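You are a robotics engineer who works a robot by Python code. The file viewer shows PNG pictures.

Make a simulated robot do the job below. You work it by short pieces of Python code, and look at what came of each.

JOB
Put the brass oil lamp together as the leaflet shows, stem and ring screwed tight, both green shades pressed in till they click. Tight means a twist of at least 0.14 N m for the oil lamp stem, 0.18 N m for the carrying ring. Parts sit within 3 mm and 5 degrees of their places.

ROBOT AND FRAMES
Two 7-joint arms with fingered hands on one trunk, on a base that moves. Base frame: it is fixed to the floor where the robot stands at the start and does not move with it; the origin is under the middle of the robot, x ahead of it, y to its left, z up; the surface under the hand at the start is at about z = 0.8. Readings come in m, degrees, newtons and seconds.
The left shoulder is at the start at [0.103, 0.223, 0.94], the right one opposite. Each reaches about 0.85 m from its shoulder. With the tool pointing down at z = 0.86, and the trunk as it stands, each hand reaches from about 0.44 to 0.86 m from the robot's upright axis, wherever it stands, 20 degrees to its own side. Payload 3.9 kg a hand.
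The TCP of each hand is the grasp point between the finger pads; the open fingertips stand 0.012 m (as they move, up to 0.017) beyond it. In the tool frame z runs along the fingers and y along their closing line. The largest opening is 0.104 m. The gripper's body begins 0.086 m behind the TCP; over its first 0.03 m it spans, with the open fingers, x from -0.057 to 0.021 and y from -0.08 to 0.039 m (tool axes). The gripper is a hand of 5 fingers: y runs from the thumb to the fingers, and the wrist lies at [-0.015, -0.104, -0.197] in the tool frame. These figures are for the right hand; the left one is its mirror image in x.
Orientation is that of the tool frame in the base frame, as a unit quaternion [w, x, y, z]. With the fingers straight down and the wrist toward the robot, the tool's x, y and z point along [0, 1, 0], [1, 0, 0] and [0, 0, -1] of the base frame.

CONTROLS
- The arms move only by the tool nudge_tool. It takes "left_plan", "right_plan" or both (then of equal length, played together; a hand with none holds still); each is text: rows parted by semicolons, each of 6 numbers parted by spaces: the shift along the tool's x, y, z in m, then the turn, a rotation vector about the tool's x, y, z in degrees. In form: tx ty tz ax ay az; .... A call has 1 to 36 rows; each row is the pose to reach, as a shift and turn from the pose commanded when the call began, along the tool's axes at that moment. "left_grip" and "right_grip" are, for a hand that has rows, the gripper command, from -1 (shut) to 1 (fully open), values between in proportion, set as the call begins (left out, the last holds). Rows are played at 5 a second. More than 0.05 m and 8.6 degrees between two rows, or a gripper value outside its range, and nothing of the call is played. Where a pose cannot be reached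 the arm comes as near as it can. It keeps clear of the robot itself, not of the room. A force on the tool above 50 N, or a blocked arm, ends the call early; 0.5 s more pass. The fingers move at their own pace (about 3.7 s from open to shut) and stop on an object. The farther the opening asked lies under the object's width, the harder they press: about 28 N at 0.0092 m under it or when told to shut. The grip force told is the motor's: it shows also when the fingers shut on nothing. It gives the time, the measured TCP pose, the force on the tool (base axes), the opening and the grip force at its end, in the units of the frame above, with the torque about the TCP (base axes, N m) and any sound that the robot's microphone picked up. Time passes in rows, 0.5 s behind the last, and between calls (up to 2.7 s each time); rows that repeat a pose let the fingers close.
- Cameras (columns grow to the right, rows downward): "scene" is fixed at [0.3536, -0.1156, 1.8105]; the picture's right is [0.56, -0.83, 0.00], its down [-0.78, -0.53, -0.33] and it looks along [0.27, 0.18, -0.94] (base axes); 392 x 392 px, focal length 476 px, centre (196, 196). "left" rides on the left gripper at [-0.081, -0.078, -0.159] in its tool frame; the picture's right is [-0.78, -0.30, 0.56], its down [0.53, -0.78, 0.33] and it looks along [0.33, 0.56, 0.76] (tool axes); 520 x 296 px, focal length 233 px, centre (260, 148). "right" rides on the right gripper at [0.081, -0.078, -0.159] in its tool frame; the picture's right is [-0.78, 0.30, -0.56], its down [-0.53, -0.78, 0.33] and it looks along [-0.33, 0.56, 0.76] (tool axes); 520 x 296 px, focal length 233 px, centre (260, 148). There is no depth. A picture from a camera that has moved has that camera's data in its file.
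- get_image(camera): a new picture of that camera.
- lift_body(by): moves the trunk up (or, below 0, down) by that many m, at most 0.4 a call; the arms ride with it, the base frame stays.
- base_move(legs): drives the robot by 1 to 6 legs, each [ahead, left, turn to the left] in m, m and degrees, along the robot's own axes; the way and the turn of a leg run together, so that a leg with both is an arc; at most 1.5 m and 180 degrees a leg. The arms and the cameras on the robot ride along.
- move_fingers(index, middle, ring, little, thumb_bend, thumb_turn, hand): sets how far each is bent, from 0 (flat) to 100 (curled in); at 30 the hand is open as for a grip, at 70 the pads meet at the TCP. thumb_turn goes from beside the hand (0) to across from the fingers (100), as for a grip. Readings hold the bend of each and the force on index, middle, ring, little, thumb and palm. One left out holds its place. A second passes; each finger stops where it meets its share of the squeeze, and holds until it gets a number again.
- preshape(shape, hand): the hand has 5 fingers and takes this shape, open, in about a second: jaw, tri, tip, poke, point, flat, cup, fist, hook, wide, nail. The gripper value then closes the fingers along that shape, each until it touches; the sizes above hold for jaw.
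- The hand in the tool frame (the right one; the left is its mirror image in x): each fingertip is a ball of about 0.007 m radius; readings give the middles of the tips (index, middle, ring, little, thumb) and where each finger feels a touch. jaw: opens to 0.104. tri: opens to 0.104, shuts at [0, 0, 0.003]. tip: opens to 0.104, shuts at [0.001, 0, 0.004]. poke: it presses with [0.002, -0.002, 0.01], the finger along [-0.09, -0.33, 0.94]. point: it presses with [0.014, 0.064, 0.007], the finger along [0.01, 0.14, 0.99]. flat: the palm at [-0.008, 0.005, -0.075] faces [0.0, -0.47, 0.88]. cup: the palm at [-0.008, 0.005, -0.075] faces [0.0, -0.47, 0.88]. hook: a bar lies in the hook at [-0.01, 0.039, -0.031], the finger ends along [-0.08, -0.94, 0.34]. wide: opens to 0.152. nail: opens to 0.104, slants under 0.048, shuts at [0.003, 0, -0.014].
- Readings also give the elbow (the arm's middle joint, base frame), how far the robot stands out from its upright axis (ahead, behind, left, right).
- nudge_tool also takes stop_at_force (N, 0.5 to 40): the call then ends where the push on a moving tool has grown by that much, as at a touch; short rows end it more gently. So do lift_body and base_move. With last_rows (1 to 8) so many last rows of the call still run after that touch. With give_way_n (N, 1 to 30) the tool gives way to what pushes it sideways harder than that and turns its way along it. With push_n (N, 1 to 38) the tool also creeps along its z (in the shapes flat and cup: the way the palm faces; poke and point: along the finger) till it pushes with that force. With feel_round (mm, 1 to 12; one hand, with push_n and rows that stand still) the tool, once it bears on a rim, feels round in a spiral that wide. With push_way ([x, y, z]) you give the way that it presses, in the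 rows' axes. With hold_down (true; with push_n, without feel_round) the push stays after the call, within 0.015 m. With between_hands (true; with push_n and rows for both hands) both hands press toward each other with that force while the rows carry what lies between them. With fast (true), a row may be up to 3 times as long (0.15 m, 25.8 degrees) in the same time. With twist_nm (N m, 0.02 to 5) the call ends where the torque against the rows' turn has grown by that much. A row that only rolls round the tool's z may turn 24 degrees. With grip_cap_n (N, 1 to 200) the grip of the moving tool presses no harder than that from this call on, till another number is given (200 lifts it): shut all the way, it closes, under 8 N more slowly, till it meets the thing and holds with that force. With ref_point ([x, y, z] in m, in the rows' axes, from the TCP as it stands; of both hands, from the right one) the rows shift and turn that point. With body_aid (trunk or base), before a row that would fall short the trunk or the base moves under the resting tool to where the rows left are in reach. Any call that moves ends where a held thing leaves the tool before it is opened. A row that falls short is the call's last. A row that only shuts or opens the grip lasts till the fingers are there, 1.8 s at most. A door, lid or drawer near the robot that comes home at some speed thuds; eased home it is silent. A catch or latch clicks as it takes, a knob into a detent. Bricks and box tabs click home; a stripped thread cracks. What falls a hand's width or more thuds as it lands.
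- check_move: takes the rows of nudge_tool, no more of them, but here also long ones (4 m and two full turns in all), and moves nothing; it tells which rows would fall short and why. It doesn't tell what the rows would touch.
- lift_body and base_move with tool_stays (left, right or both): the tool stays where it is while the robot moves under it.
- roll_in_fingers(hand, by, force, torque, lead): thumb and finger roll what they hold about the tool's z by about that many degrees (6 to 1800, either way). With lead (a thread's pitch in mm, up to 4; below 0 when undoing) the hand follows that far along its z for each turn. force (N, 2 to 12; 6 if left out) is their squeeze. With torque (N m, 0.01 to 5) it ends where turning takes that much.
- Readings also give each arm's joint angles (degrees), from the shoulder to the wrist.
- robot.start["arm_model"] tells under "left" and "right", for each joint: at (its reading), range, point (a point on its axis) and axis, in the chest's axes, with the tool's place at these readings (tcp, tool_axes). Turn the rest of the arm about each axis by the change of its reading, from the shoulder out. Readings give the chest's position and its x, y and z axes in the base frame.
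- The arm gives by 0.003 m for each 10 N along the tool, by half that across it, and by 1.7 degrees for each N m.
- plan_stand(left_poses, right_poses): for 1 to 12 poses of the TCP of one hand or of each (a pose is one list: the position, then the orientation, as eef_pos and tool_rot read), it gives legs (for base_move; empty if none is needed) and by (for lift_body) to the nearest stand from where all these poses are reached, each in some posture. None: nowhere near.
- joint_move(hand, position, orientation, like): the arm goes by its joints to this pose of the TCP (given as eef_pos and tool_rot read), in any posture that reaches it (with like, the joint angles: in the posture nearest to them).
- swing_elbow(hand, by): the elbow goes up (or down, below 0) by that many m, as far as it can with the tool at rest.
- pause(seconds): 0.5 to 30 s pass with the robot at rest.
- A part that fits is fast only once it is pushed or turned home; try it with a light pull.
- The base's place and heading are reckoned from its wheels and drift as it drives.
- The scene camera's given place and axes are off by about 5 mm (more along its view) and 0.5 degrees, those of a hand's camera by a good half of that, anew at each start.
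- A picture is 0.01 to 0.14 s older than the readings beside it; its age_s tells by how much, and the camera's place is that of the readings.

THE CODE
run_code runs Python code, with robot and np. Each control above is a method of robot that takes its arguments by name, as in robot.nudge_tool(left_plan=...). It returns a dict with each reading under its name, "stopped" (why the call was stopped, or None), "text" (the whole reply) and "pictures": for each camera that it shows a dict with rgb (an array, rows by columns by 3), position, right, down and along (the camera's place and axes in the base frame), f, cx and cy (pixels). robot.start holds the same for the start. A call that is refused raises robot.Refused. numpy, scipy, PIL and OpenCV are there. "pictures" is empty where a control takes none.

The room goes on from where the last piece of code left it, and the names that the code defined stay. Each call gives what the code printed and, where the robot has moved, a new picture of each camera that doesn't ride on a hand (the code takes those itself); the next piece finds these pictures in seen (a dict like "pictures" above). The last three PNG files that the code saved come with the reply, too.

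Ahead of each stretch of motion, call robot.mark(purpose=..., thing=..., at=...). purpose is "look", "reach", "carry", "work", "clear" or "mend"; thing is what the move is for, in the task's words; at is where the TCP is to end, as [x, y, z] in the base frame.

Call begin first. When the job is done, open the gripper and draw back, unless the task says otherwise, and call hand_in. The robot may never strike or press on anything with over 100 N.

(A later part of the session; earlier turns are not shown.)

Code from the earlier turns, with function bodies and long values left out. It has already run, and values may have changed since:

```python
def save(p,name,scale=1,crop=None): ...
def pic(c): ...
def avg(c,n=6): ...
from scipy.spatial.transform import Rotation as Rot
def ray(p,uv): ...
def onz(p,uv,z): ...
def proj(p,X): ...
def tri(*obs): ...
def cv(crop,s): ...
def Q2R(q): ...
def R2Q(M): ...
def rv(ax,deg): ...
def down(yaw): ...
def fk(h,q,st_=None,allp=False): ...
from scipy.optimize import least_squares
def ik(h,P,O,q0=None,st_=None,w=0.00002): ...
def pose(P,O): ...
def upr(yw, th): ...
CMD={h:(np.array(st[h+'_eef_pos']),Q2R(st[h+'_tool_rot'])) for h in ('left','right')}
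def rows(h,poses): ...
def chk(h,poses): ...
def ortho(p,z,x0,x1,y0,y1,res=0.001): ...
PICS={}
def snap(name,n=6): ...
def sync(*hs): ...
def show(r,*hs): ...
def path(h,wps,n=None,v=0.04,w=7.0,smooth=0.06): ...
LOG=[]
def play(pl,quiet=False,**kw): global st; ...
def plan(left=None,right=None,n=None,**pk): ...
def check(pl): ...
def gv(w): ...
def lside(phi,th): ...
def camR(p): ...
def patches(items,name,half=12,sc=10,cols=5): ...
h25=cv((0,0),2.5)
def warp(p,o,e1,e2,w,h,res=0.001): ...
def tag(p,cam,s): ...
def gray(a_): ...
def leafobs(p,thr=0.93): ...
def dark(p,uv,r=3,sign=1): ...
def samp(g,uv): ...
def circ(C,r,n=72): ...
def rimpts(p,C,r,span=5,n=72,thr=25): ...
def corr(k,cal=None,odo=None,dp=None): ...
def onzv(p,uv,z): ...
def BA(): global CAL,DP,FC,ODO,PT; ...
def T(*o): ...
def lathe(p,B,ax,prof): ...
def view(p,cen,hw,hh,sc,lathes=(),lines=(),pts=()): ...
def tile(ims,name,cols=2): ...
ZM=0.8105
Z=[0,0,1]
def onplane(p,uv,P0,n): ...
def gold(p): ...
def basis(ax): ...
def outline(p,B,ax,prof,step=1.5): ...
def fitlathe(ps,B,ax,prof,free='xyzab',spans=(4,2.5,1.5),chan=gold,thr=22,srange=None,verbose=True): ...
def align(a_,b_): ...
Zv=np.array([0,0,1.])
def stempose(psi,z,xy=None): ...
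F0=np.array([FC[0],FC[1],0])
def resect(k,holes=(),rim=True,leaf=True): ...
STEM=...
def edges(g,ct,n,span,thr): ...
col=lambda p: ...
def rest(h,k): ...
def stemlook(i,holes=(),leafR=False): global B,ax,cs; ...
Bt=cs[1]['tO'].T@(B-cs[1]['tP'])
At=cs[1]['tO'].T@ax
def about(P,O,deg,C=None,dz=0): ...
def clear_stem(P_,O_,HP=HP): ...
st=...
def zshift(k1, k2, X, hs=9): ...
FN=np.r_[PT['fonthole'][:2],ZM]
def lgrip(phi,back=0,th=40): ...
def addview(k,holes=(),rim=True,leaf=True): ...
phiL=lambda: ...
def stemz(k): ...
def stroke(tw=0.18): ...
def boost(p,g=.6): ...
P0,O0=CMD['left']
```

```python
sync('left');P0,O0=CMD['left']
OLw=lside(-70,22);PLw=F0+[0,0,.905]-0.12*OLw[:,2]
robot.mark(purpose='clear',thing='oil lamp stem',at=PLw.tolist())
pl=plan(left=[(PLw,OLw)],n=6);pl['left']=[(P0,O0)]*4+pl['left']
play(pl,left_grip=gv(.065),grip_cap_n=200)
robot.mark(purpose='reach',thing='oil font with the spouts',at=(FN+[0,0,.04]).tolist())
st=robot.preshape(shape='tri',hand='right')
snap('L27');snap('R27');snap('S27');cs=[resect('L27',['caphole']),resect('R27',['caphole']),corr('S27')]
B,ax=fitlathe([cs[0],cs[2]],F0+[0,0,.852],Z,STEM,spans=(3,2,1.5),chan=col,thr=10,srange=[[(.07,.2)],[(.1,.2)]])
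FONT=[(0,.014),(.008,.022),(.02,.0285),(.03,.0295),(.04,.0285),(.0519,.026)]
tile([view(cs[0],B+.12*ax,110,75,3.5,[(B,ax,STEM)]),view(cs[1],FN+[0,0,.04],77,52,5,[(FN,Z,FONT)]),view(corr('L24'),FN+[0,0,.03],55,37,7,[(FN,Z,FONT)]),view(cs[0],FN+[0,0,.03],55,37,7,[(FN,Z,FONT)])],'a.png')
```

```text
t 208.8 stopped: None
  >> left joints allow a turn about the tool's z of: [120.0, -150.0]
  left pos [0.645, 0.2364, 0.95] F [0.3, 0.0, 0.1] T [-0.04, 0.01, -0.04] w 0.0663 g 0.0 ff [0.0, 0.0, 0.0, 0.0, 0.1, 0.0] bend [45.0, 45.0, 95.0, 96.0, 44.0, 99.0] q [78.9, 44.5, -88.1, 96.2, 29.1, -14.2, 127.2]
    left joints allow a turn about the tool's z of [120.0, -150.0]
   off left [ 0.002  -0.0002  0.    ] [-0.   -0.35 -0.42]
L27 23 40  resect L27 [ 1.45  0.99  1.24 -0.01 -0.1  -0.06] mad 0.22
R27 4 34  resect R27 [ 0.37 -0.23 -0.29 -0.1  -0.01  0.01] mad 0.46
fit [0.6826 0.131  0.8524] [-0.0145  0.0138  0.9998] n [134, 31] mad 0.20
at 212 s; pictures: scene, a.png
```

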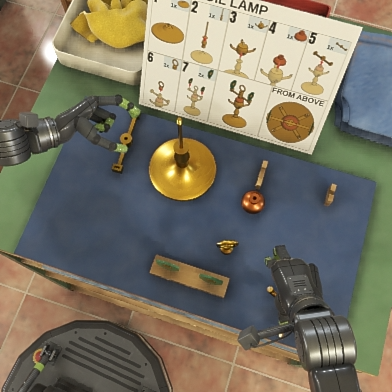

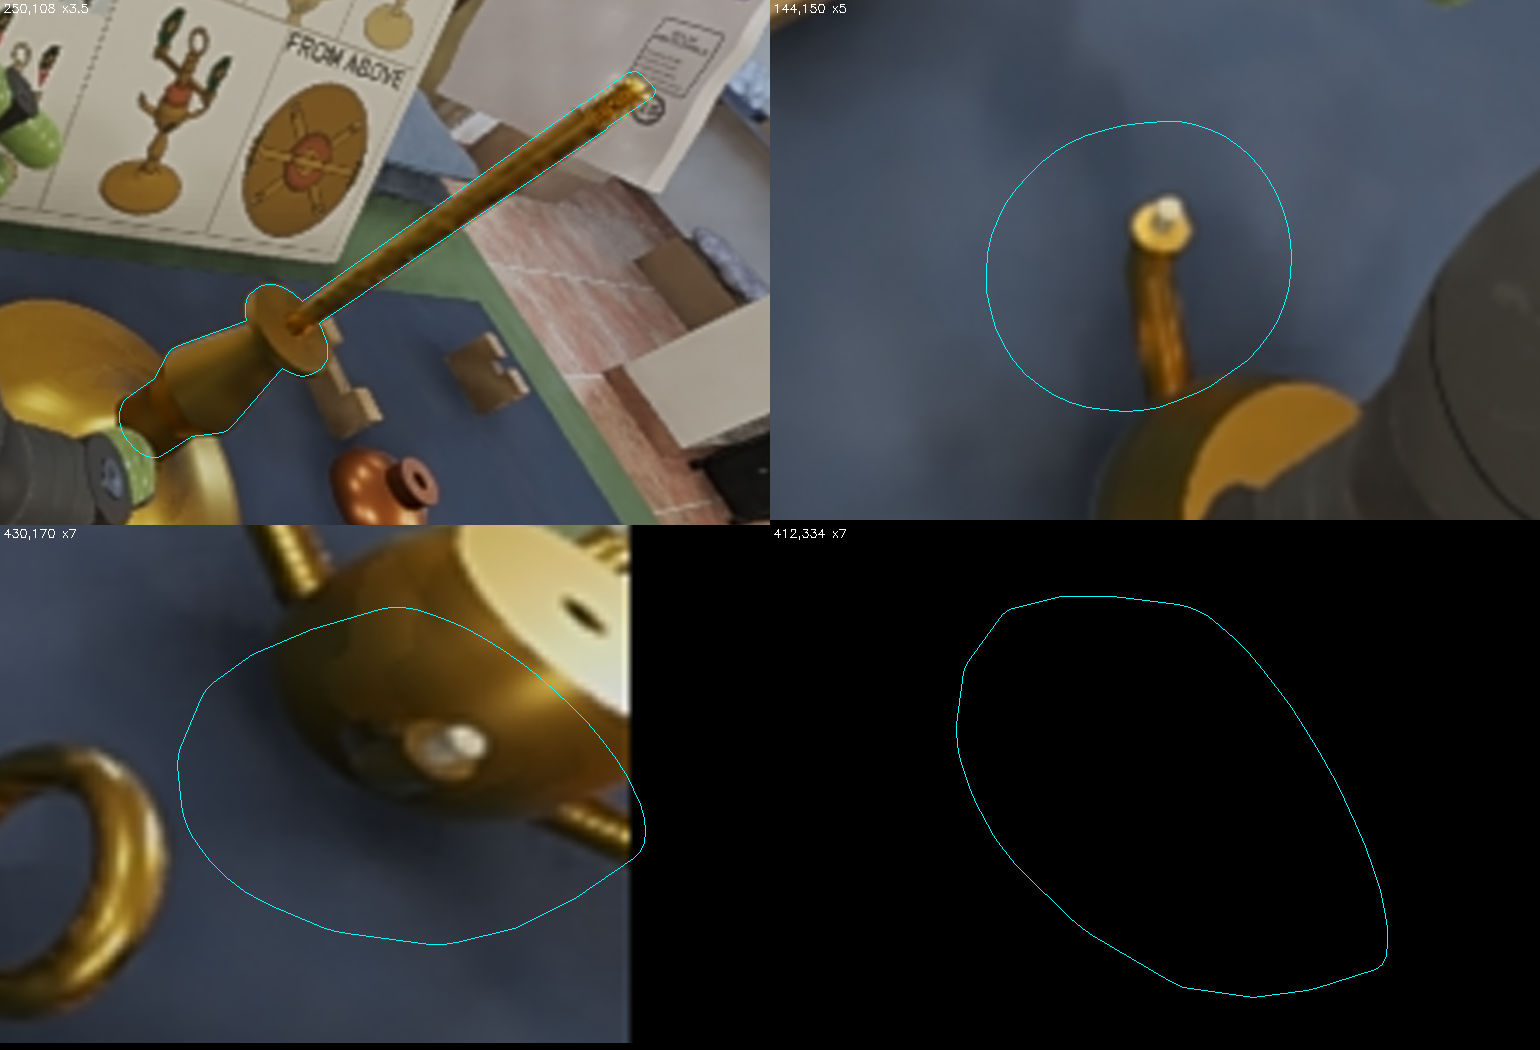

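```python
print(FN,onz(corr('L24'),(430+583/7,170+(612-525)/7),.8624),corr('R27')['tP'],st['right_eef_pos'])
tile([view(corr(k),FN+[0,0,.03],60,50,6) for k in ('S9','S10','S11','S27')],'a.png');save(PICS['R27'],'r.png',2.5);save(PICS['L24'],'l.png',2.5)
```

```text
[ 0.5506 -0.1703  0.8105] [ 0.5522 -0.23    0.8624] [ 0.5483 -0.1731  0.9178] [0.5489, -0.1734, 0.9158]
at 212 s; pictures: a.png, r.png, l.png
```

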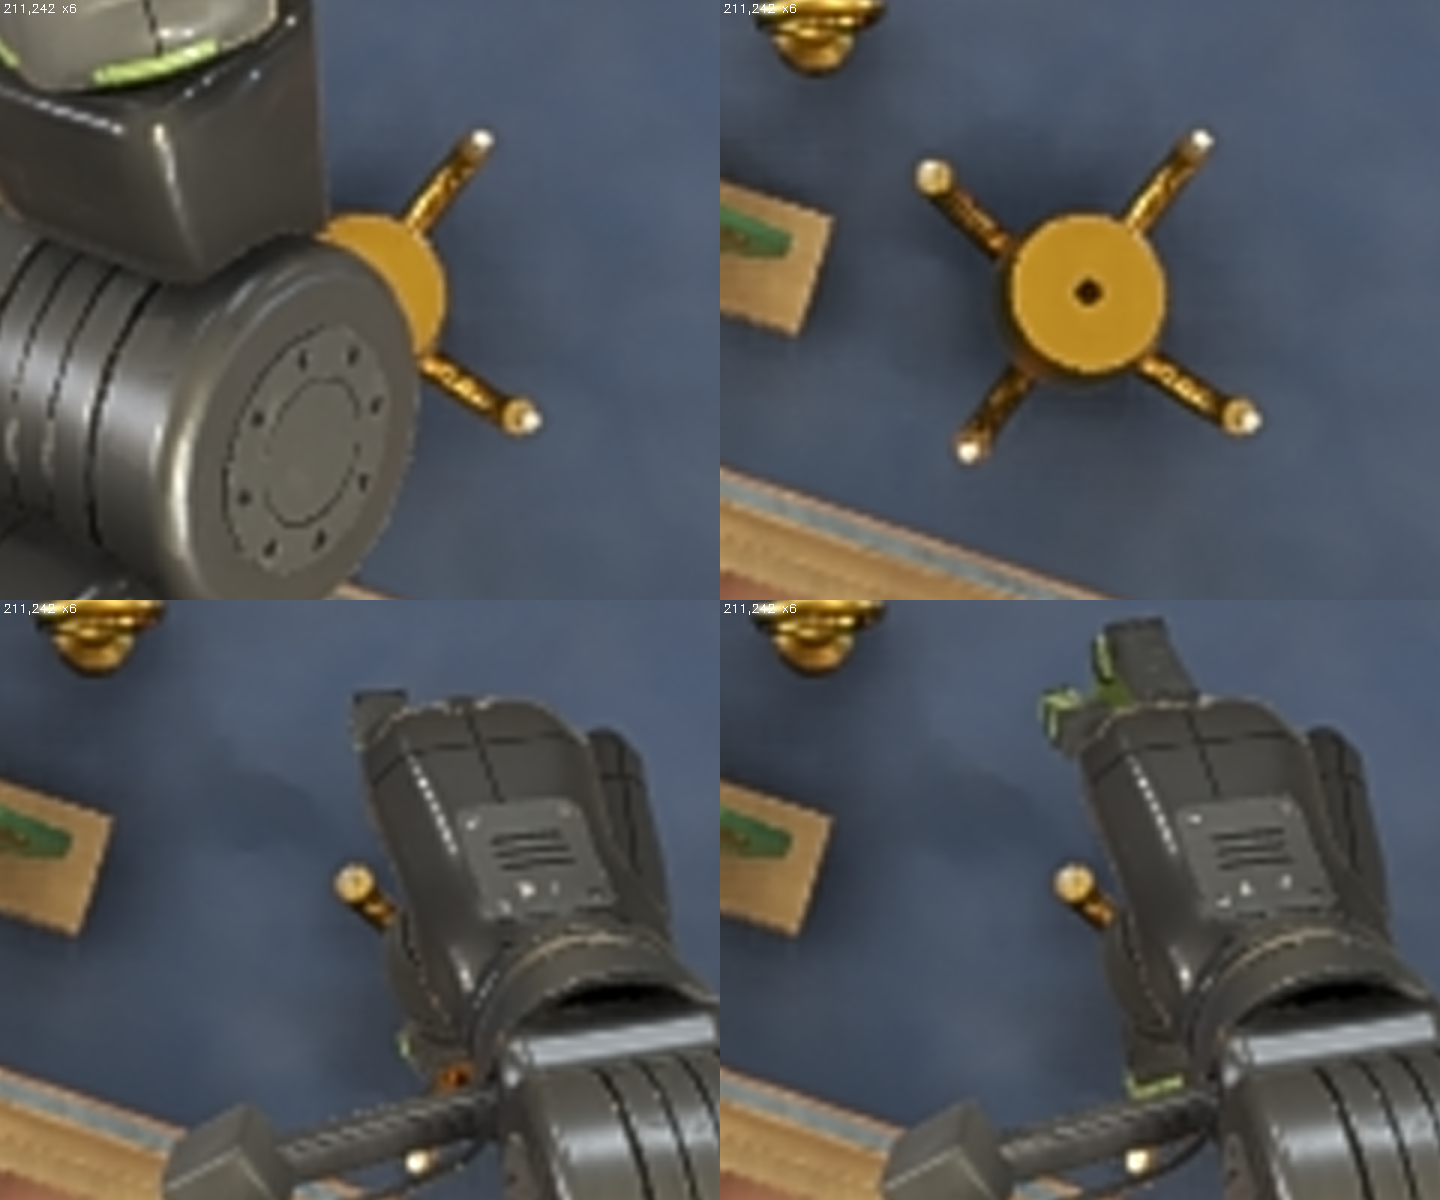

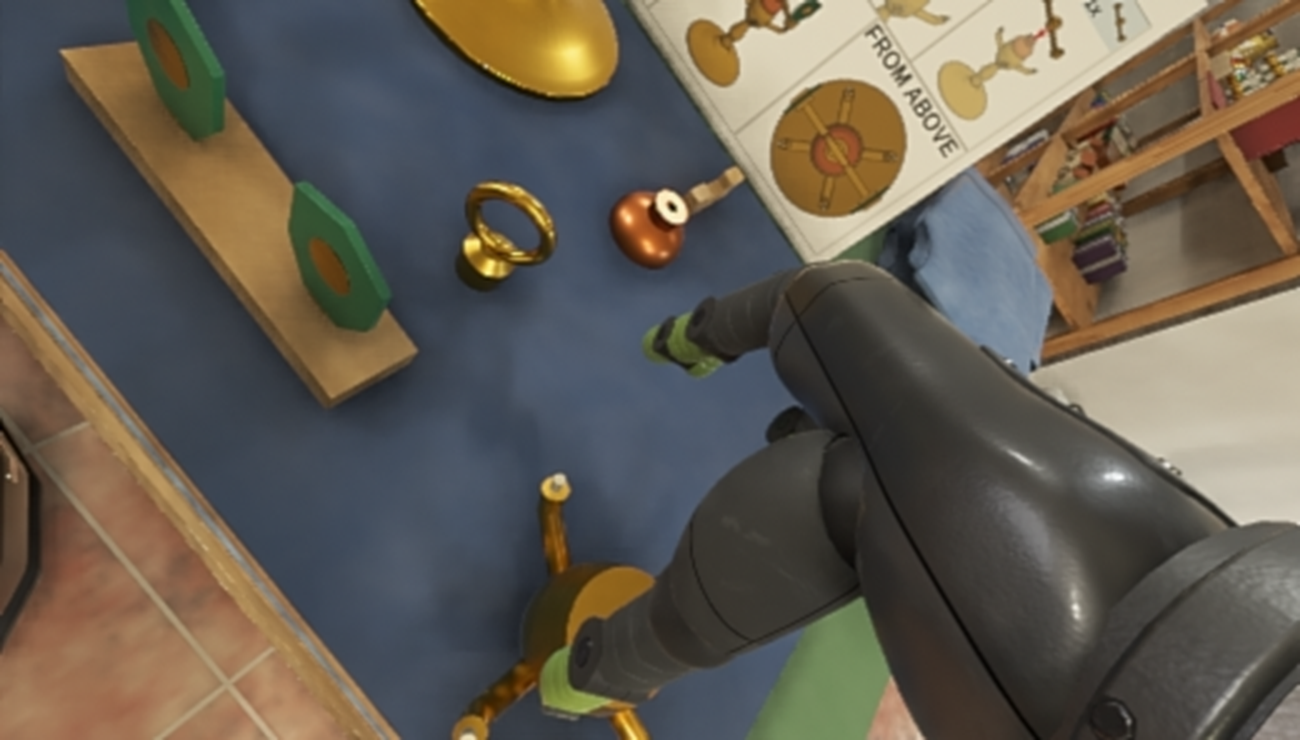

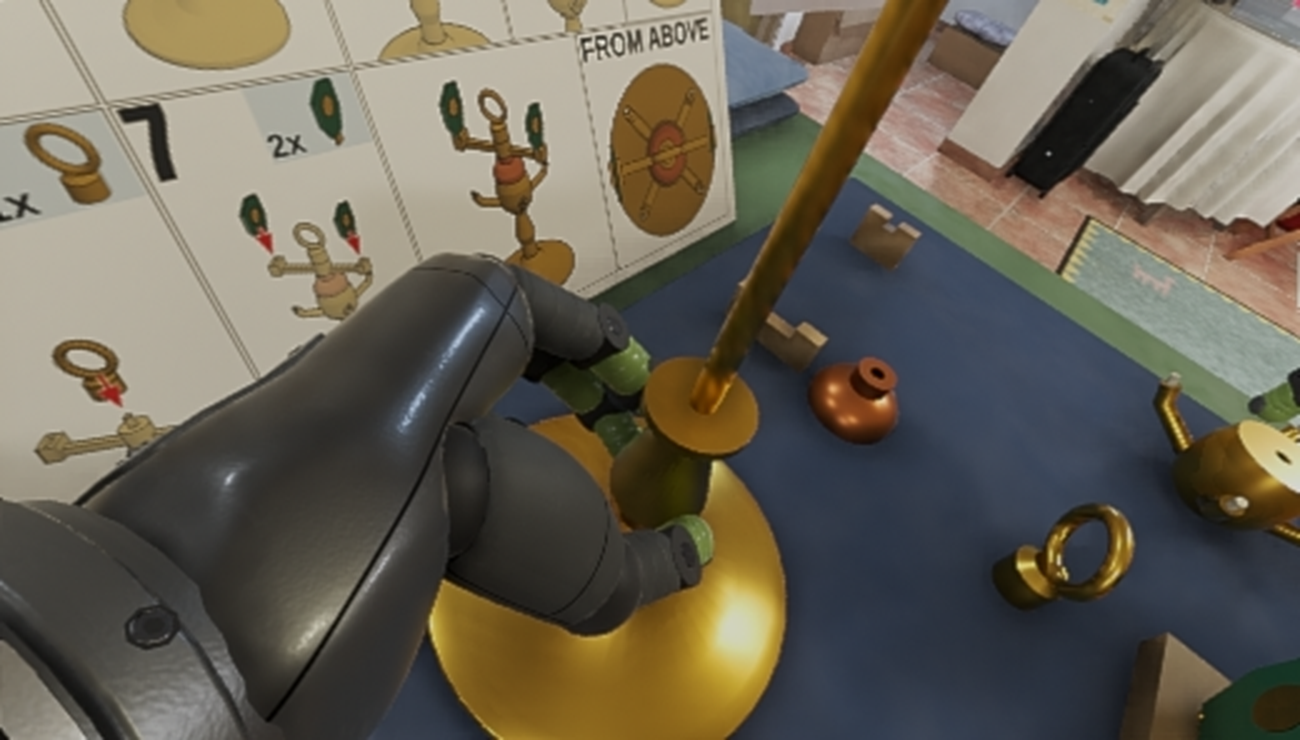

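```python
cs=[corr('L24'),corr('R11'),corr('L14')]
FN,_=fitlathe(cs,[.5522,-.23,ZM],Z,FONT,free='xy',spans=(4,2.5,1.5),chan=col,thr=10)
s1=T(('S27',(211+(1073-720)/6,242+(884-600)/6)),('R27',(144+(1161-770)/5,150+228/5)),('L24',(430+441/7,170+(749-525)/7)));print(s1)
zs=s1[0][2]
s2=onz(corr('L24'),h25(1168,388),zs);s4=onz(corr('R27'),h25(470,728),zs);s4b=onz(corr('S27'),(211+(1135-720)/6,242+(1162-600)/6),zs+.007);print(s2,s4,s4b)
ang=[np.degrees(np.arctan2(*(s_-FN)[1::-1])) for s_ in (s1[0],s2,s4,s4b)];print(ang,[np.linalg.norm((s_-FN)[:2]) for s_ in (s1[0],s2,s4,s4b)])
tile([view(c_,FN+[0,0,.03],60,48,6,[(FN,Z,FONT)],lines=[circ(FN+[0,0,.0519],.026)],pts=[FN+[0,0,.0519]]) for c_ in cs[:2]],'a.png')
```

```text
fit [ 0.551  -0.2276  0.8105] [0. 0. 1.] n [63, 75, 57] mad 0.25
(array([ 0.5521, -0.1653,  0.855 ]), array([0.0006, 0.0001, 0.0004]))
[ 0.6134 -0.221   0.855 ] [ 0.4901 -0.2251  0.855 ] [ 0.4859 -0.2261  0.862 ]
[np.float64(88.99047504974065), np.float64(6.0702625753559865), np.float64(177.60989233935499), np.float64(178.60462636064298)] [np.float64(0.062388199768594534), np.float64(0.06275475273971222), np.float64(0.060950498309262024), np.float64(0.06515668767844725)]
at 212 s; pictures: a.png
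```

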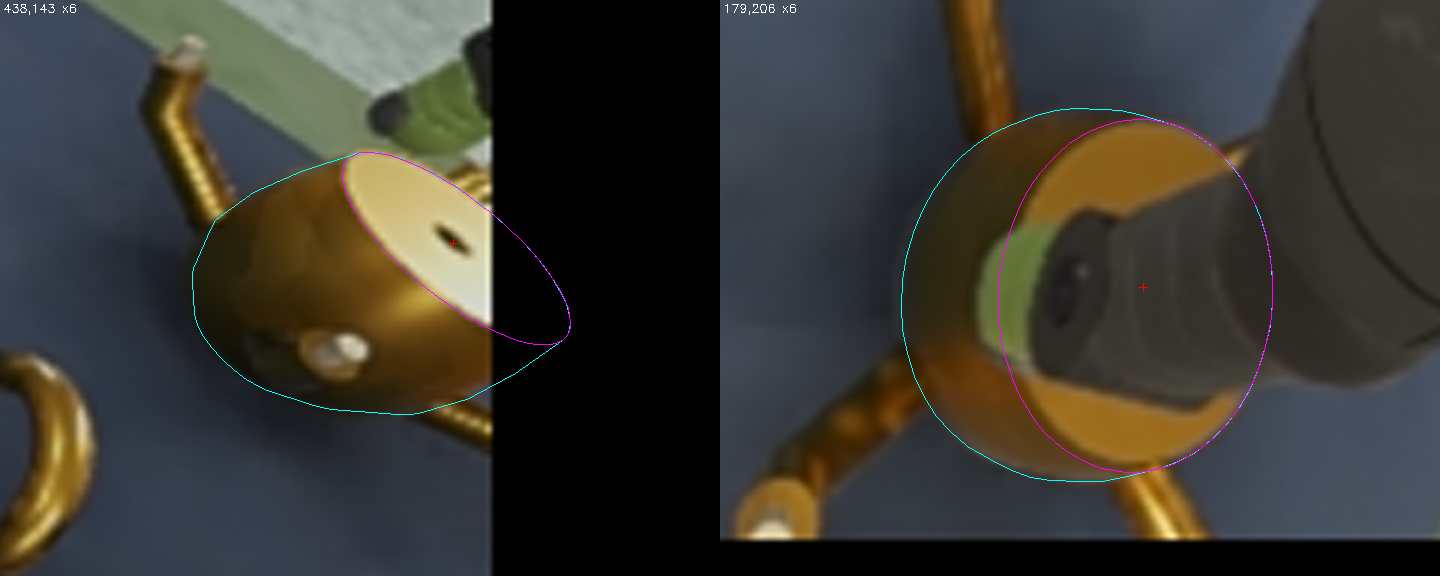

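```python
FONT=[(0,.014),(.008,.0225),(.02,.029),(.028,.030),(.04,.0285),(.0519,.0256)]
FN=np.array([.551,-.228,ZM]);YF=43.5
rest('right','R27');rest('left','L27')
OF=down(YF)@rv([1,0,0],7);PF=FN+[0,0,.037]-OF@[0,0,.0035]
robot.mark(purpose='reach',thing='oil font with the spouts',at=PF.tolist())
pl=plan(right=[(PF+[0,.004,.05],OF),(PF,OF)],n=8,smooth=.08)
if check(pl):
    play(pl,right_grip=gv(.078))
    snap('R28');c_=resect('R28',['caphole'])
    B,_=fitlathe([c_],FN,Z,FONT,free='xy',spans=(4,2.5,1.5),chan=col,thr=10);print(c_['tO'].T@(B+[0,0,.037]-c_['tP']))
    tile([view(c_,FN+[0,0,.04],120,90,4,[(FN,Z,FONT)],lines=[circ(FN+[0,0,.0519],.0256)],pts=[FN+[0,0,.0519]])],'a.png',1)
```

```text
8 rows: every row is in reach
t 214.0 stopped: None
  >> right joints allow a turn about the tool's z of: [170.0, -160.0]
  right pos [0.5495, -0.2278, 0.8483] F [0.0, 0.1, -0.1] T [0.0, -0.02, 0.0] w 0.0769 g 0.1 ff [0.0, 0.0, 0.1, 0.0, 0.1, 0.1] bend [40.0, 40.0, 95.0, 96.0, 41.0, 99.0] q [79.5, 83.7, -85.1, 105.7, 92.5, -51.1, -13.7]
    right joints allow a turn about the tool's z of [170.0, -160.0]
   off right [-0.0018 -0.0001 -0.0027] [ 0.14  0.04 -0.27]
R28 1 0  resect R28 [ 0.22 -0.34 -0.01 -0.    0.   -0.02] mad 0.13
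fit [ 0.5509 -0.2283  0.8105] [0. 0. 1.] n [66] mad 0.36
[ 0.0002 -0.0002  0.0022]
at 214 s; pictures: scene, a.png
```

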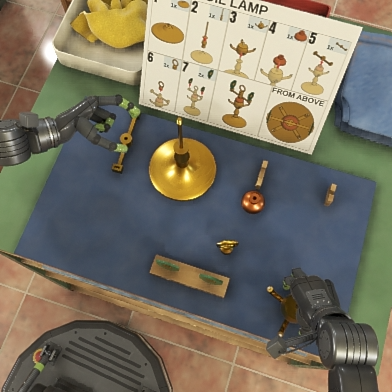

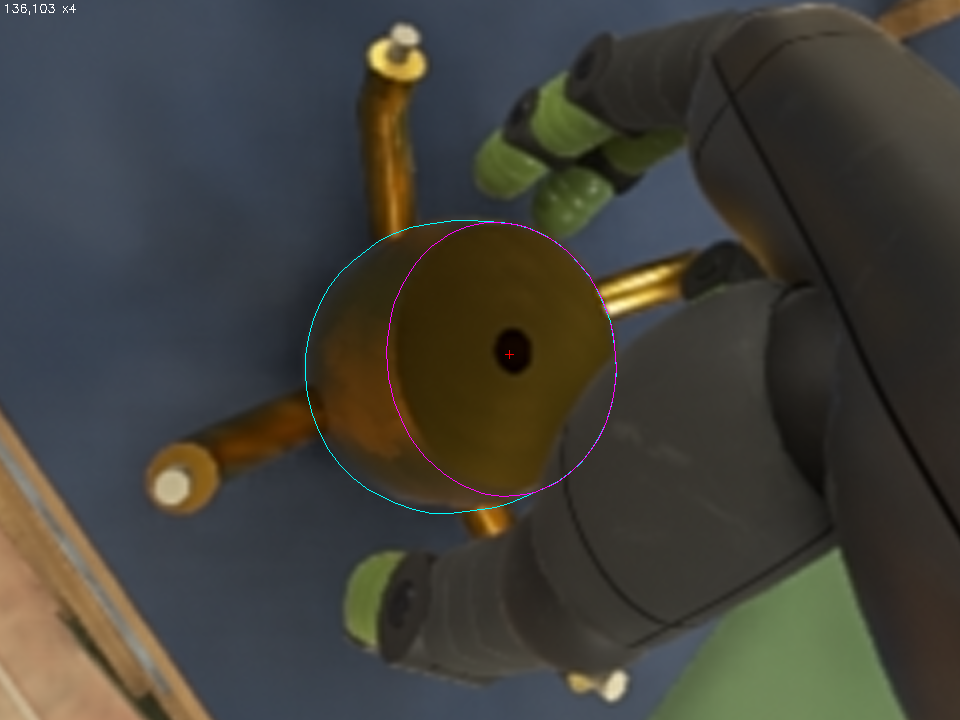

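```python
rest('right','R28');P0,O0=CMD['right']
play({'right':[(P0,O0)]},right_grip=-1);print(st['right_fingertips'])
def partpose(z,yaw,xy=None):
    # tool pose that puts the held part (Bt,At,Ht in the tool) upright with its base at z and heading yaw
    O=down(40);O=align(O@At,Zv)@O;h=O@Ht;O=rv(Zv,yaw-np.degrees(np.arctan2(h[1],h[0])))@O
    return np.r_[F0[:2] if xy is None else xy,z]-O@Bt,O
Bt=O0.T@(FN-P0);At=O0.T@Zv;Ht=O0.T@rv(Zv,YF)[:,0]
robot.mark(purpose='carry',thing='oil font with the spouts',at=partpose(.9325,40)[0].tolist())
if st['right_grasp_force']>15 and st['right_gripper_width']>.04:
    P1,O1=partpose(1.072,40)
    pl=plan(right=[(P0+[0,0,.07],O0),(P1+[-.045,-.125,0.0],O1),(P1,O1)],n=19,smooth=.05)
    if check(pl):
        play(pl);print(st['right_fingertips'])
        snap('L29');snap('R29');snap('S29');cs=[resect('L29',['caphole']),resect('R29',['armhole','caphole']),corr('S29')]
        B=cs[1]['tP']+cs[1]['tO']@Bt;ax=cs[1]['tO']@At;SZ=F0+[0,0,.8525]
        tile([view(cs[0],B,100,80,3.8,[(B,ax,FONT),(SZ,Z,STEM)]),view(cs[1],B+.03*ax,100,80,3.8,[(B,ax,FONT),(SZ,Z,STEM)],pts=[B+.0519*ax])],'a.png')
```

```text
t 215.8 stopped: None
  >> right joints allow a turn about the tool's z of: [170.0, -160.0]
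  right pos [0.5514, -0.228, 0.8506] F [0.9, -1.5, 0.7] T [-0.03, 0.08, -0.01] w 0.0458 g 28.0 ff [13.1, 12.8, 0.0, 0.0, 25.9, 0.0] bend [50.0, 50.0, 98.0, 99.0, 55.0, 100.0] q [79.5, 83.7, -85.1, 105.6, 92.6, -51.2, -13.8]
    right_mean force [0.17, 0.05, 0.08]
    right_touch [[0.0078, 0.0293, 0.0042], [-0.0083, 0.0287, 0.0042], None, None, [0.0002, -0.0276, 0.0044]]
    right joints allow a turn about the tool's z of [170.0, -160.0]
   off right [0.0001 0.0002 0.0009] [-0.12  0.11 -0.04]
[[0.0084, 0.0327, 0.0039], [-0.0088, 0.0327, 0.0032], [-0.024, -0.006, -0.06], [-0.0358, -0.0071, -0.0653], [0.0, -0.0324, 0.0029]]
19 rows: every row is in reach
t 220.8 stopped: None
  >> right joints allow a turn about the tool's z of: [90.0, -40.0]
  right pos [0.6799, 0.1331, 1.1124] F [0.6, 0.1, -3.4] T [-0.02, -0.01, 0.04] w 0.0445 g 27.5 ff [13.3, 13.5, 0.0, 0.0, 25.7, 0.0] bend [50.0, 51.0, 100.0, 100.0, 55.0, 100.0] q [109.9, 17.0, -78.5, 58.8, 87.5, -81.5, 13.4]
    right_touch [[0.0084, 0.0289, 0.0039], [-0.0082, 0.0293, 0.0044], None, None, [0.0015, -0.0277, 0.0041]]
    right joints allow a turn about the tool's z of [90.0, -40.0]
   off right [-0.0015  0.0012  0.0012] [ 0.05 -0.15  0.33]
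[[0.0084, 0.0327, 0.0039], [-0.0088, 0.0327, 0.0032], [-0.0247, -0.004, -0.0656], [-0.0368, -0.0066, -0.0713], [0.0, -0.0324, 0.0029]]
L29 23 39  resect L29 [ 0.51  0.15 -0.02 -0.1   0.07 -0.05] mad 0.27
R29 7 67  resect R29 [ 0.93  0.31 -0.31 -0.01 -0.1   0.16] mad 0.32
at 221 s; pictures: scene, a.png
```

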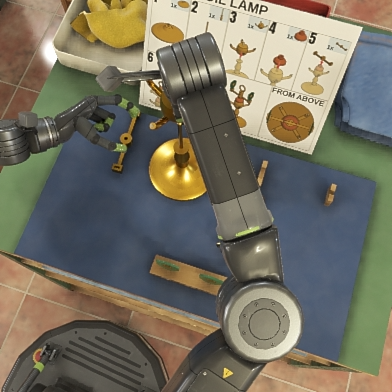

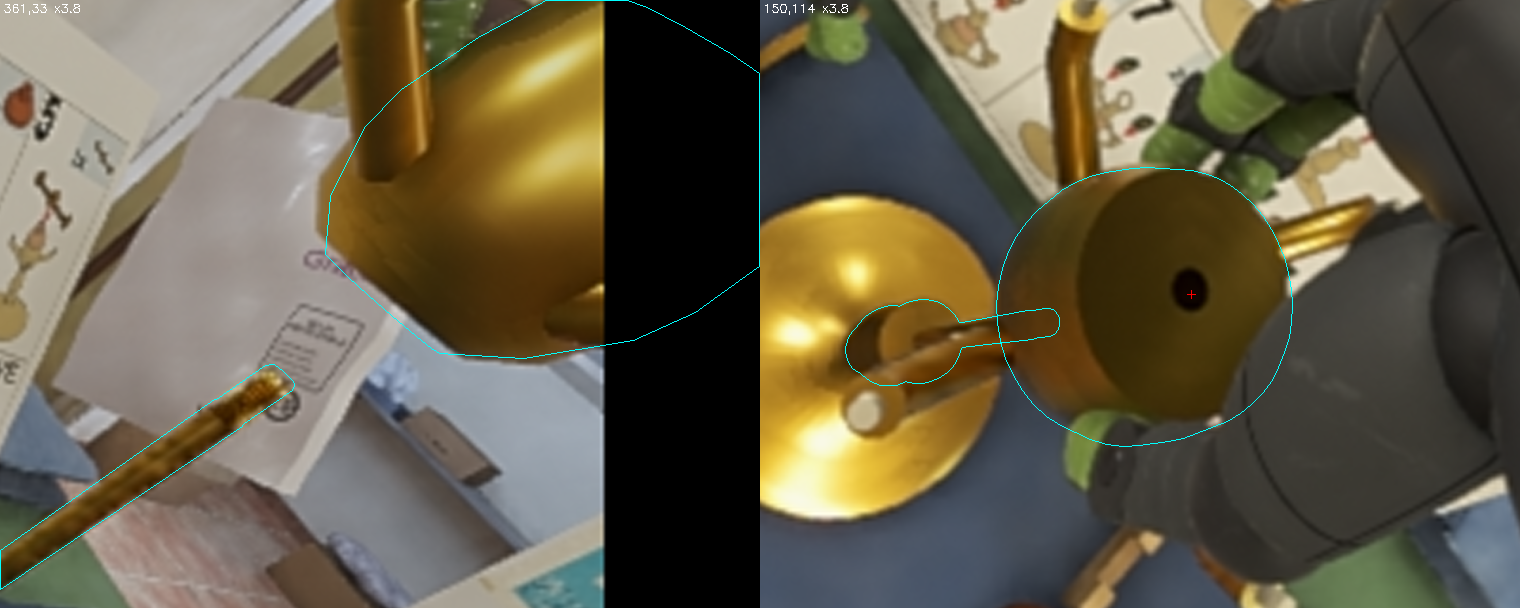

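```python
def holec(p,uv,r):
    g=p['rgb'][...,:2].sum(-1);Y,X=np.mgrid[:g.shape[0],:g.shape[1]];uv=np.array(uv,float)
    for _ in range(4):
        d=np.hypot(X+.5-uv[0],Y+.5-uv[1]);m=d<r;hi=np.median(g[(d>r-1.5)&m]);lo=np.percentile(g[m],8);w=np.clip((hi-.25*(hi-lo)-g[m])/(.5*(hi-lo)),0,1);uv=np.array([(w*(X[m]+.5)).sum(),(w*(Y[m]+.5)).sum()])/w.sum()
    return uv
def fitpart(ps,B,ax,prof,pts=(),spans=(4,2.5,1.5),srange=None,freer=True,ax0=None,sax=1.5,thr=10):
    # pts: (picture, s on the axis, uv)
    B=np.array(B,float);ax=np.array(ax,float);pr=np.array(prof,float);pr0=pr.copy();ax0=ax.copy() if ax0 is None else ax0;gs=[col(p) for p in ps]
    for span in spans:
        D=[]
        for j,(p,g) in enumerate(zip(ps,gs)):
            X,ct,n=outline(p,B,ax,[tuple(x) for x in pr]);d,ok=edges(g,ct,n,span,thr);s_=(X-B)@ax
            if srange and srange[j]: ok&=np.any([(s_>=lo-1e-6)&(s_<=hi+1e-6) for lo,hi in srange[j]],0)
            rad=X-B-np.outer(s_,ax);rad/=np.linalg.norm(rad,axis=1)[:,None];D.append((p,X[ok],n[ok],d[ok],s_[ok],rad[ok]))
        bx,by=basis(ax)
        def f(v):
            Rm=Rot.from_rotvec(v[3]*bx+v[4]*by).as_matrix();t=v[:3]
            r=[((proj(p,B+t+(X-B+rad*np.interp(s_,pr[:,0],v[5:])[:,None])@Rm.T)-proj(p,X))*n).sum(1)-d for p,X,n,d,s_,rad in D]
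            for p,s_,uv in pts: r+=[proj(p,B+t+s_*Rm@ax)-uv]*25
            r+=[(Rm@ax-ax0)/np.radians(sax)*.3]*10+[(pr[:,1]+v[5:]-pr0[:,1])*(400 if freer else 1e5),t*10]
            return np.concatenate(r)
        s=least_squares(f,np.zeros(5+len(pr)),loss='cauchy',f_scale=span/3,x_scale=.001);v=s.x;B=B+v[:3];ax=Rot.from_rotvec(v[3]*bx+v[4]*by).as_matrix()@ax
        if freer: pr[:,1]+=v[5:]
    print('fit',B,ax,'n',[len(d[1]) for d in D],'mad %.2f'%np.median(abs(s.fun)),'r',pr[:,1],[(proj(p,B+s_*ax)-uv).round(2) for p,s_,uv in pts])
    return B,ax,[tuple(x) for x in pr]
c28=corr('R28');h28=holec(c28,(136+513/4,103+351/4),8);print('hole on mat',tri((c28,h28),(corr('L24'),(430+583/7,170+87/7))))
hv=holec(cs[1],(150+(1190-760)/3.8,114+289/3.8),8);print(h28,hv)
B,ax,FONT2=fitpart(cs[:2],B,ax,FONT,[(cs[1],.0519,hv)])
SBz,SAx=fitlathe(cs[:2],SZ,Z,STEM,free='xyz',spans=(3,2,1.5),chan=col,thr=10,srange=[[(.07,.2)],[(.02,.0801)]])
tile([view(cs[0],B,100,80,3.8,[(B,ax,FONT2),(SBz,Z,STEM)]),view(cs[1],B+.03*ax,100,80,3.8,[(B,ax,FONT2),(SBz,Z,STEM)],pts=[B+.0519*ax])],'a.png')
tile([view(PICS[k],(240,190),90,90,4) for k in ('R28','R29')],'b.png')
```

```text
hole on mat (array([ 0.5521, -0.2278,  0.863 ]), array([0.0005, 0.0005]))
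[264.213  190.7379] [263.0939 190.3007]
fit [0.6814 0.1353 1.076 ] [-0.0284 -0.0113  0.9995] n [96, 95] mad 0.23 r [0.0181 0.0261 0.0284 0.0288 0.0274 0.0242] [array([ 0.11, -0.08])]
fit [0.6813 0.132  0.8524] [0. 0. 1.] n [133, 30] mad 0.24
at 221 s; pictures: a.png, b.png
```

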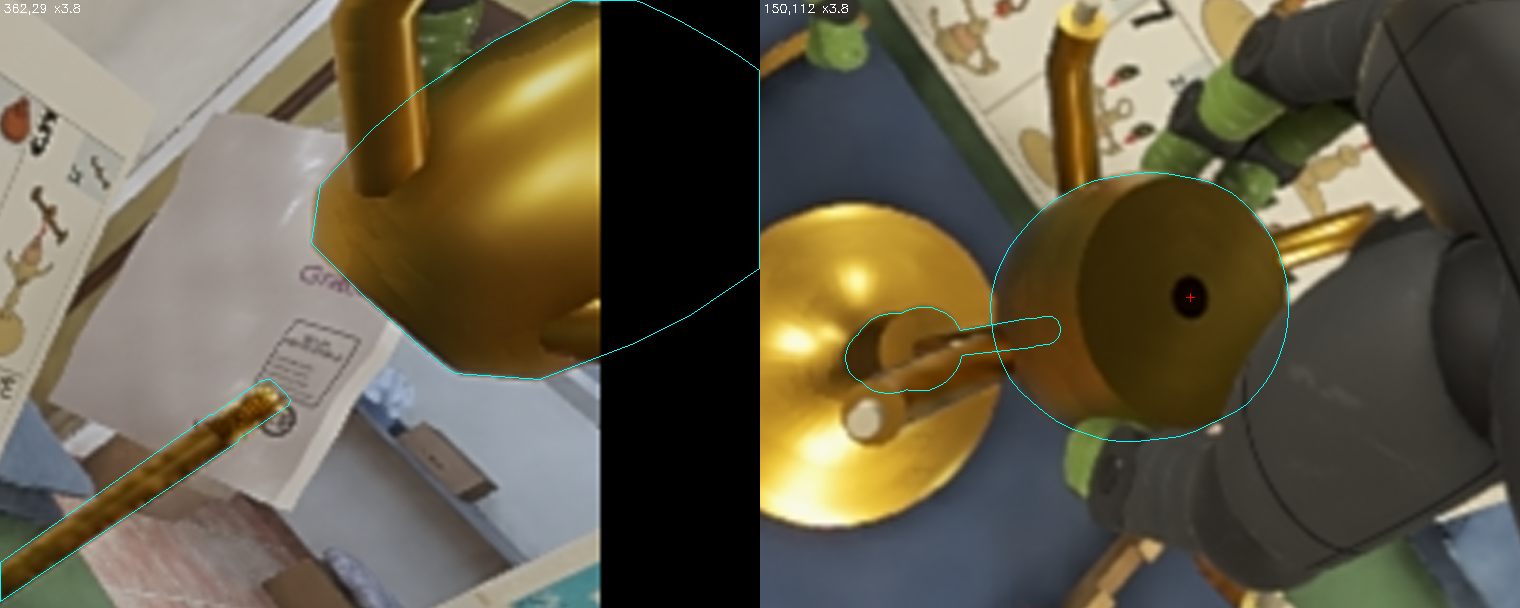

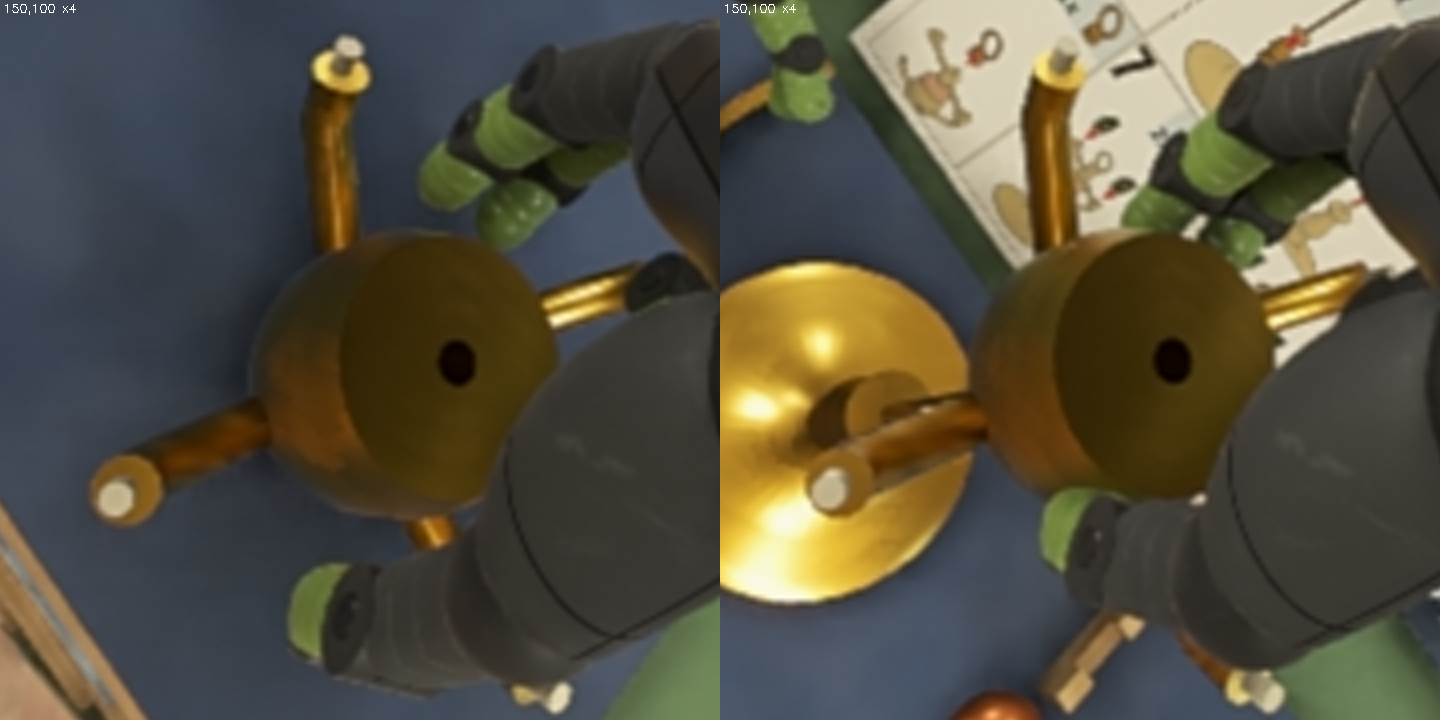

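```python
ZM=0.8126
hole0=onz(c28,h28,.8627);print(hole0)
w28=[(349,48),(115,497),(556,697)];w29=[(344,52),(108,488),(549,693)];cw=cv((150,100),4)
def wick(th,r,h): return np.array([[r*np.cos(np.radians(th+a_)),r*np.sin(np.radians(th+a_)),h] for a_ in (90,180,270)])
s=least_squares(lambda v:(proj(c28,hole0+wick(*v))-np.array([cw(*x) for x in w28])).ravel(),[-1.5,.065,0]);print('wicks',s.x,s.fun.round(2));WK=s.x
FP=np.r_[[[0,0,.05]],wick(-45,WK[1],WK[2]+.05)]   # in the font's frame, x between two spouts
def pnp(c_,Xm,uv,B0,R0,extra=lambda B,R:[],sr=2,stt=.003):
    def f(v):
        Rm=Rot.from_rotvec(v[3:]).as_matrix()@R0;return np.r_[(proj(c_,B0+v[:3]+Xm@Rm.T)-uv).ravel()/.3,v[:3]/stt,v[3:]/np.radians(sr),extra(B0+v[:3],Rm)]
    s=least_squares(f,np.zeros(6),x_scale=.001);Rm=Rot.from_rotvec(s.x[3:]).as_matrix()@R0;print('pnp',B0+s.x[:3],Rm[:,2],'yaw %.1f'%np.degrees(np.arctan2(Rm[1,0],Rm[0,0])),s.fun.round(1));return B0+s.x[:3],Rm
Bp,Rp_=pnp(cs[1],FP,np.array([hv]+[cw(*x) for x in w29]),np.array([.681,.1335,1.075]),rv(Zv,40))
FONT=[(0,.0175),(.007,.025),(.019,.0285),(.027,.029),(.039,.0275),(.050,.0247)]
B,ax,FONT2=fitpart(cs[:2],Bp,Rp_[:,2],FONT,[(cs[1],.05,hv)],sax=.3)
print(cs[1]['tP'])
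```

```text
[ 0.5517 -0.2276  0.8627]
wicks [-0.8784  0.0649 -0.0026] [ 0.06  0.23 -0.02  0.06  0.04  0.15]
pnp [0.6832 0.1337 1.0739] [-0.0264  0.0146  0.9995] yaw 40.5 [-1.8 -0.7  0.7 -0.4  0.7  0.3  0.3  0.6  0.7  0.1 -0.4 -0.4 -0.8  0.3]
fit [0.6821 0.134  1.0764] [-0.0261  0.0114  0.9996] n [98, 96] mad 0.16 r [0.0184 0.026  0.0288 0.029  0.0273 0.0245] [array([-0.01, -0.18])]
[0.6812 0.1332 1.1132]
at 221 s; pictures: none, as the robot has not moved
```

```python
F0=np.array([.6812,.1321,0])
def settool(c_,B,ax,yaw):
    global Bt,At,Ht
    Bt=c_['tO'].T@(B-c_['tP']);At=c_['tO'].T@ax;Ht=c_['tO'].T@align(Zv,ax)@rv(Zv,yaw)[:,0]
FONT=FONT2;settool(cs[1],B,ax,40.5);rest('right','R29')
play(plan(right=[partpose(1.057,40)],n=4))
def partlook(i,prof,hs,r=8,sax=.5,srange=None,holes=('armhole','caphole')):
    global cs,B,ax
    snap('L%d'%i);snap('R%d'%i);cs=[resect('L%d'%i,holes[1:]),resect('R%d'%i,holes)]
    B=cs[1]['tP']+cs[1]['tO']@Bt;ax=cs[1]['tO']@At;print('pred',B,ax)
    hv=holec(cs[1],proj(cs[1],B+hs*ax),r)
    B,ax,_=fitpart(cs,B,ax,prof,[(cs[1],hs,hv)],sax=sax,freer=False,srange=srange)
    S_,_=fitlathe(cs,SZ,Z,STEM,free='xyz',spans=(2,1.5),chan=col,thr=10,srange=[[(.07,.19)],[(.02,.0801)]])
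    tile([view(cs[0],B,100,80,3.8,[(B,ax,prof),(SZ,Z,STEM)]),view(cs[1],B+.03*ax,100,80,3.8,[(B,ax,prof),(SZ,Z,STEM)],pts=[B+hs*ax])],'a.png')
SZ=F0+[0,0,.8524];partlook(30,FONT,.05)
```

```text
t 221.9 stopped: None
  >> right joints allow a turn about the tool's z of: [90.0, -40.0]
  right pos [0.6785, 0.1294, 1.0928] F [-0.4, 0.0, -2.9] T [0.02, 0.0, 0.0] w 0.0445 g 27.7 ff [13.3, 13.4, 0.0, 0.0, 25.7, 0.0] bend [50.0, 51.0, 100.0, 100.0, 55.0, 100.0] q [107.8, 18.1, -78.4, 60.3, 87.3, -80.7, 14.5]
    right_touch [[0.0074, 0.0292, 0.0039], [-0.0081, 0.0292, 0.0041], None, None, [0.0007, -0.0276, 0.0033]]
    right joints allow a turn about the tool's z of [90.0, -40.0]
   off right [-0.0027 -0.0015 -0.0011] [-0.31 -0.01 -0.31]
L30 23 39  resect L30 [ 0.42  0.05  0.05 -0.09  0.06 -0.05] mad 0.25
R30 7 61  resect R30 [ 0.46  0.08  0.8   0.   -0.06  0.04] mad 0.35
pred [0.6805 0.1313 1.0567] [-0.0025  0.0049  1.    ]
fit [0.6807 0.1315 1.0568] [-0.005   0.0024  1.    ] n [119, 97] mad 0.24 r [0.0184 0.026  0.0288 0.029  0.0273 0.0245] [array([ 0.02, -0.3 ])]
fit [0.6811 0.1321 0.8533] [0. 0. 1.] n [117, 27] mad 0.20
at 222 s; pictures: scene, a.png
```

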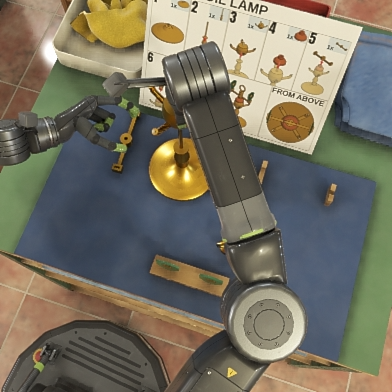

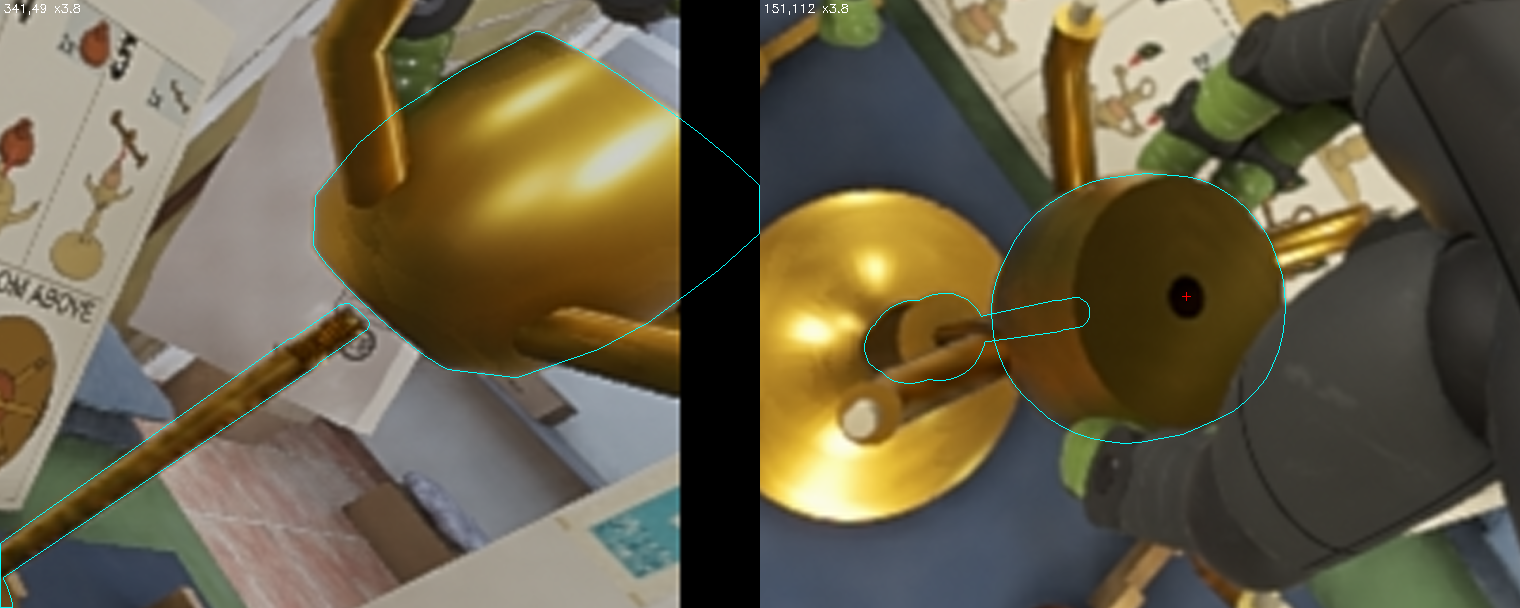

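```python
settool(cs[1],B,ax,40);rest('right','R30')
zs=np.r_[np.arange(1.056,1.045,-.002),np.arange(1.042,.9415,-.005),np.arange(.939,.930,-.002)];print(len(zs))
play({'right':[partpose(z,40) for z in zs]},stop_at_force=5)
partlook(31,FONT,.05)
```

```text
32
t 224.3 stopped: stopped in row 10 (right hand): the force on the tool changed by as much as was asked; the commanded pose now lies on the row's line, as far along as the tool got
  >> right joints allow a turn about the tool's z of: [90.0, -50.0]
  >> stopped in row 10 (right hand): the force on the tool changed by as much as was asked; the commanded pose now lies on the row's line, as far along as the tool got
  right pos [0.6802, 0.1308, 1.0738] F [1.1, 0.4, -2.4] T [-0.01, -0.01, -0.03] w 0.0436 g 28.3 ff [13.7, 13.4, 0.0, 0.0, 25.5, 0.1] bend [50.0, 50.0, 100.0, 100.0, 55.0, 100.0] q [105.8, 18.7, -78.2, 61.5, 86.3, -79.5, 15.1]
    right_touch [[0.0082, 0.0286, 0.0046], [-0.0081, 0.0286, 0.0045], None, None, [0.0003, -0.0277, 0.0042]]
    right joints allow a turn about the tool's z of [90.0, -50.0]
   off right [-0.001  0.     0.106] [ 0.08  0.37 -0.09]
L31 23 39  resect L31 [ 0.4  -0.15 -0.06 -0.1   0.06 -0.04] mad 0.24
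R31 8 59  resect R31 [ 0.17  0.08  0.21  0.   -0.02  0.05] mad 0.28
pred [0.6813 0.1328 1.0384] [ 0.0046 -0.002   1.    ]
fit [0.6808 0.1327 1.0384] [ 0.007  -0.0009  1.    ] n [130, 94] mad 0.17 r [0.0184 0.026  0.0288 0.029  0.0273 0.0245] [array([-0.11, -0.05])]
fit [0.6807 0.1325 0.8537] [0. 0. 1.] n [114, 39] mad 0.30
at 224 s; pictures: scene, a.png
```

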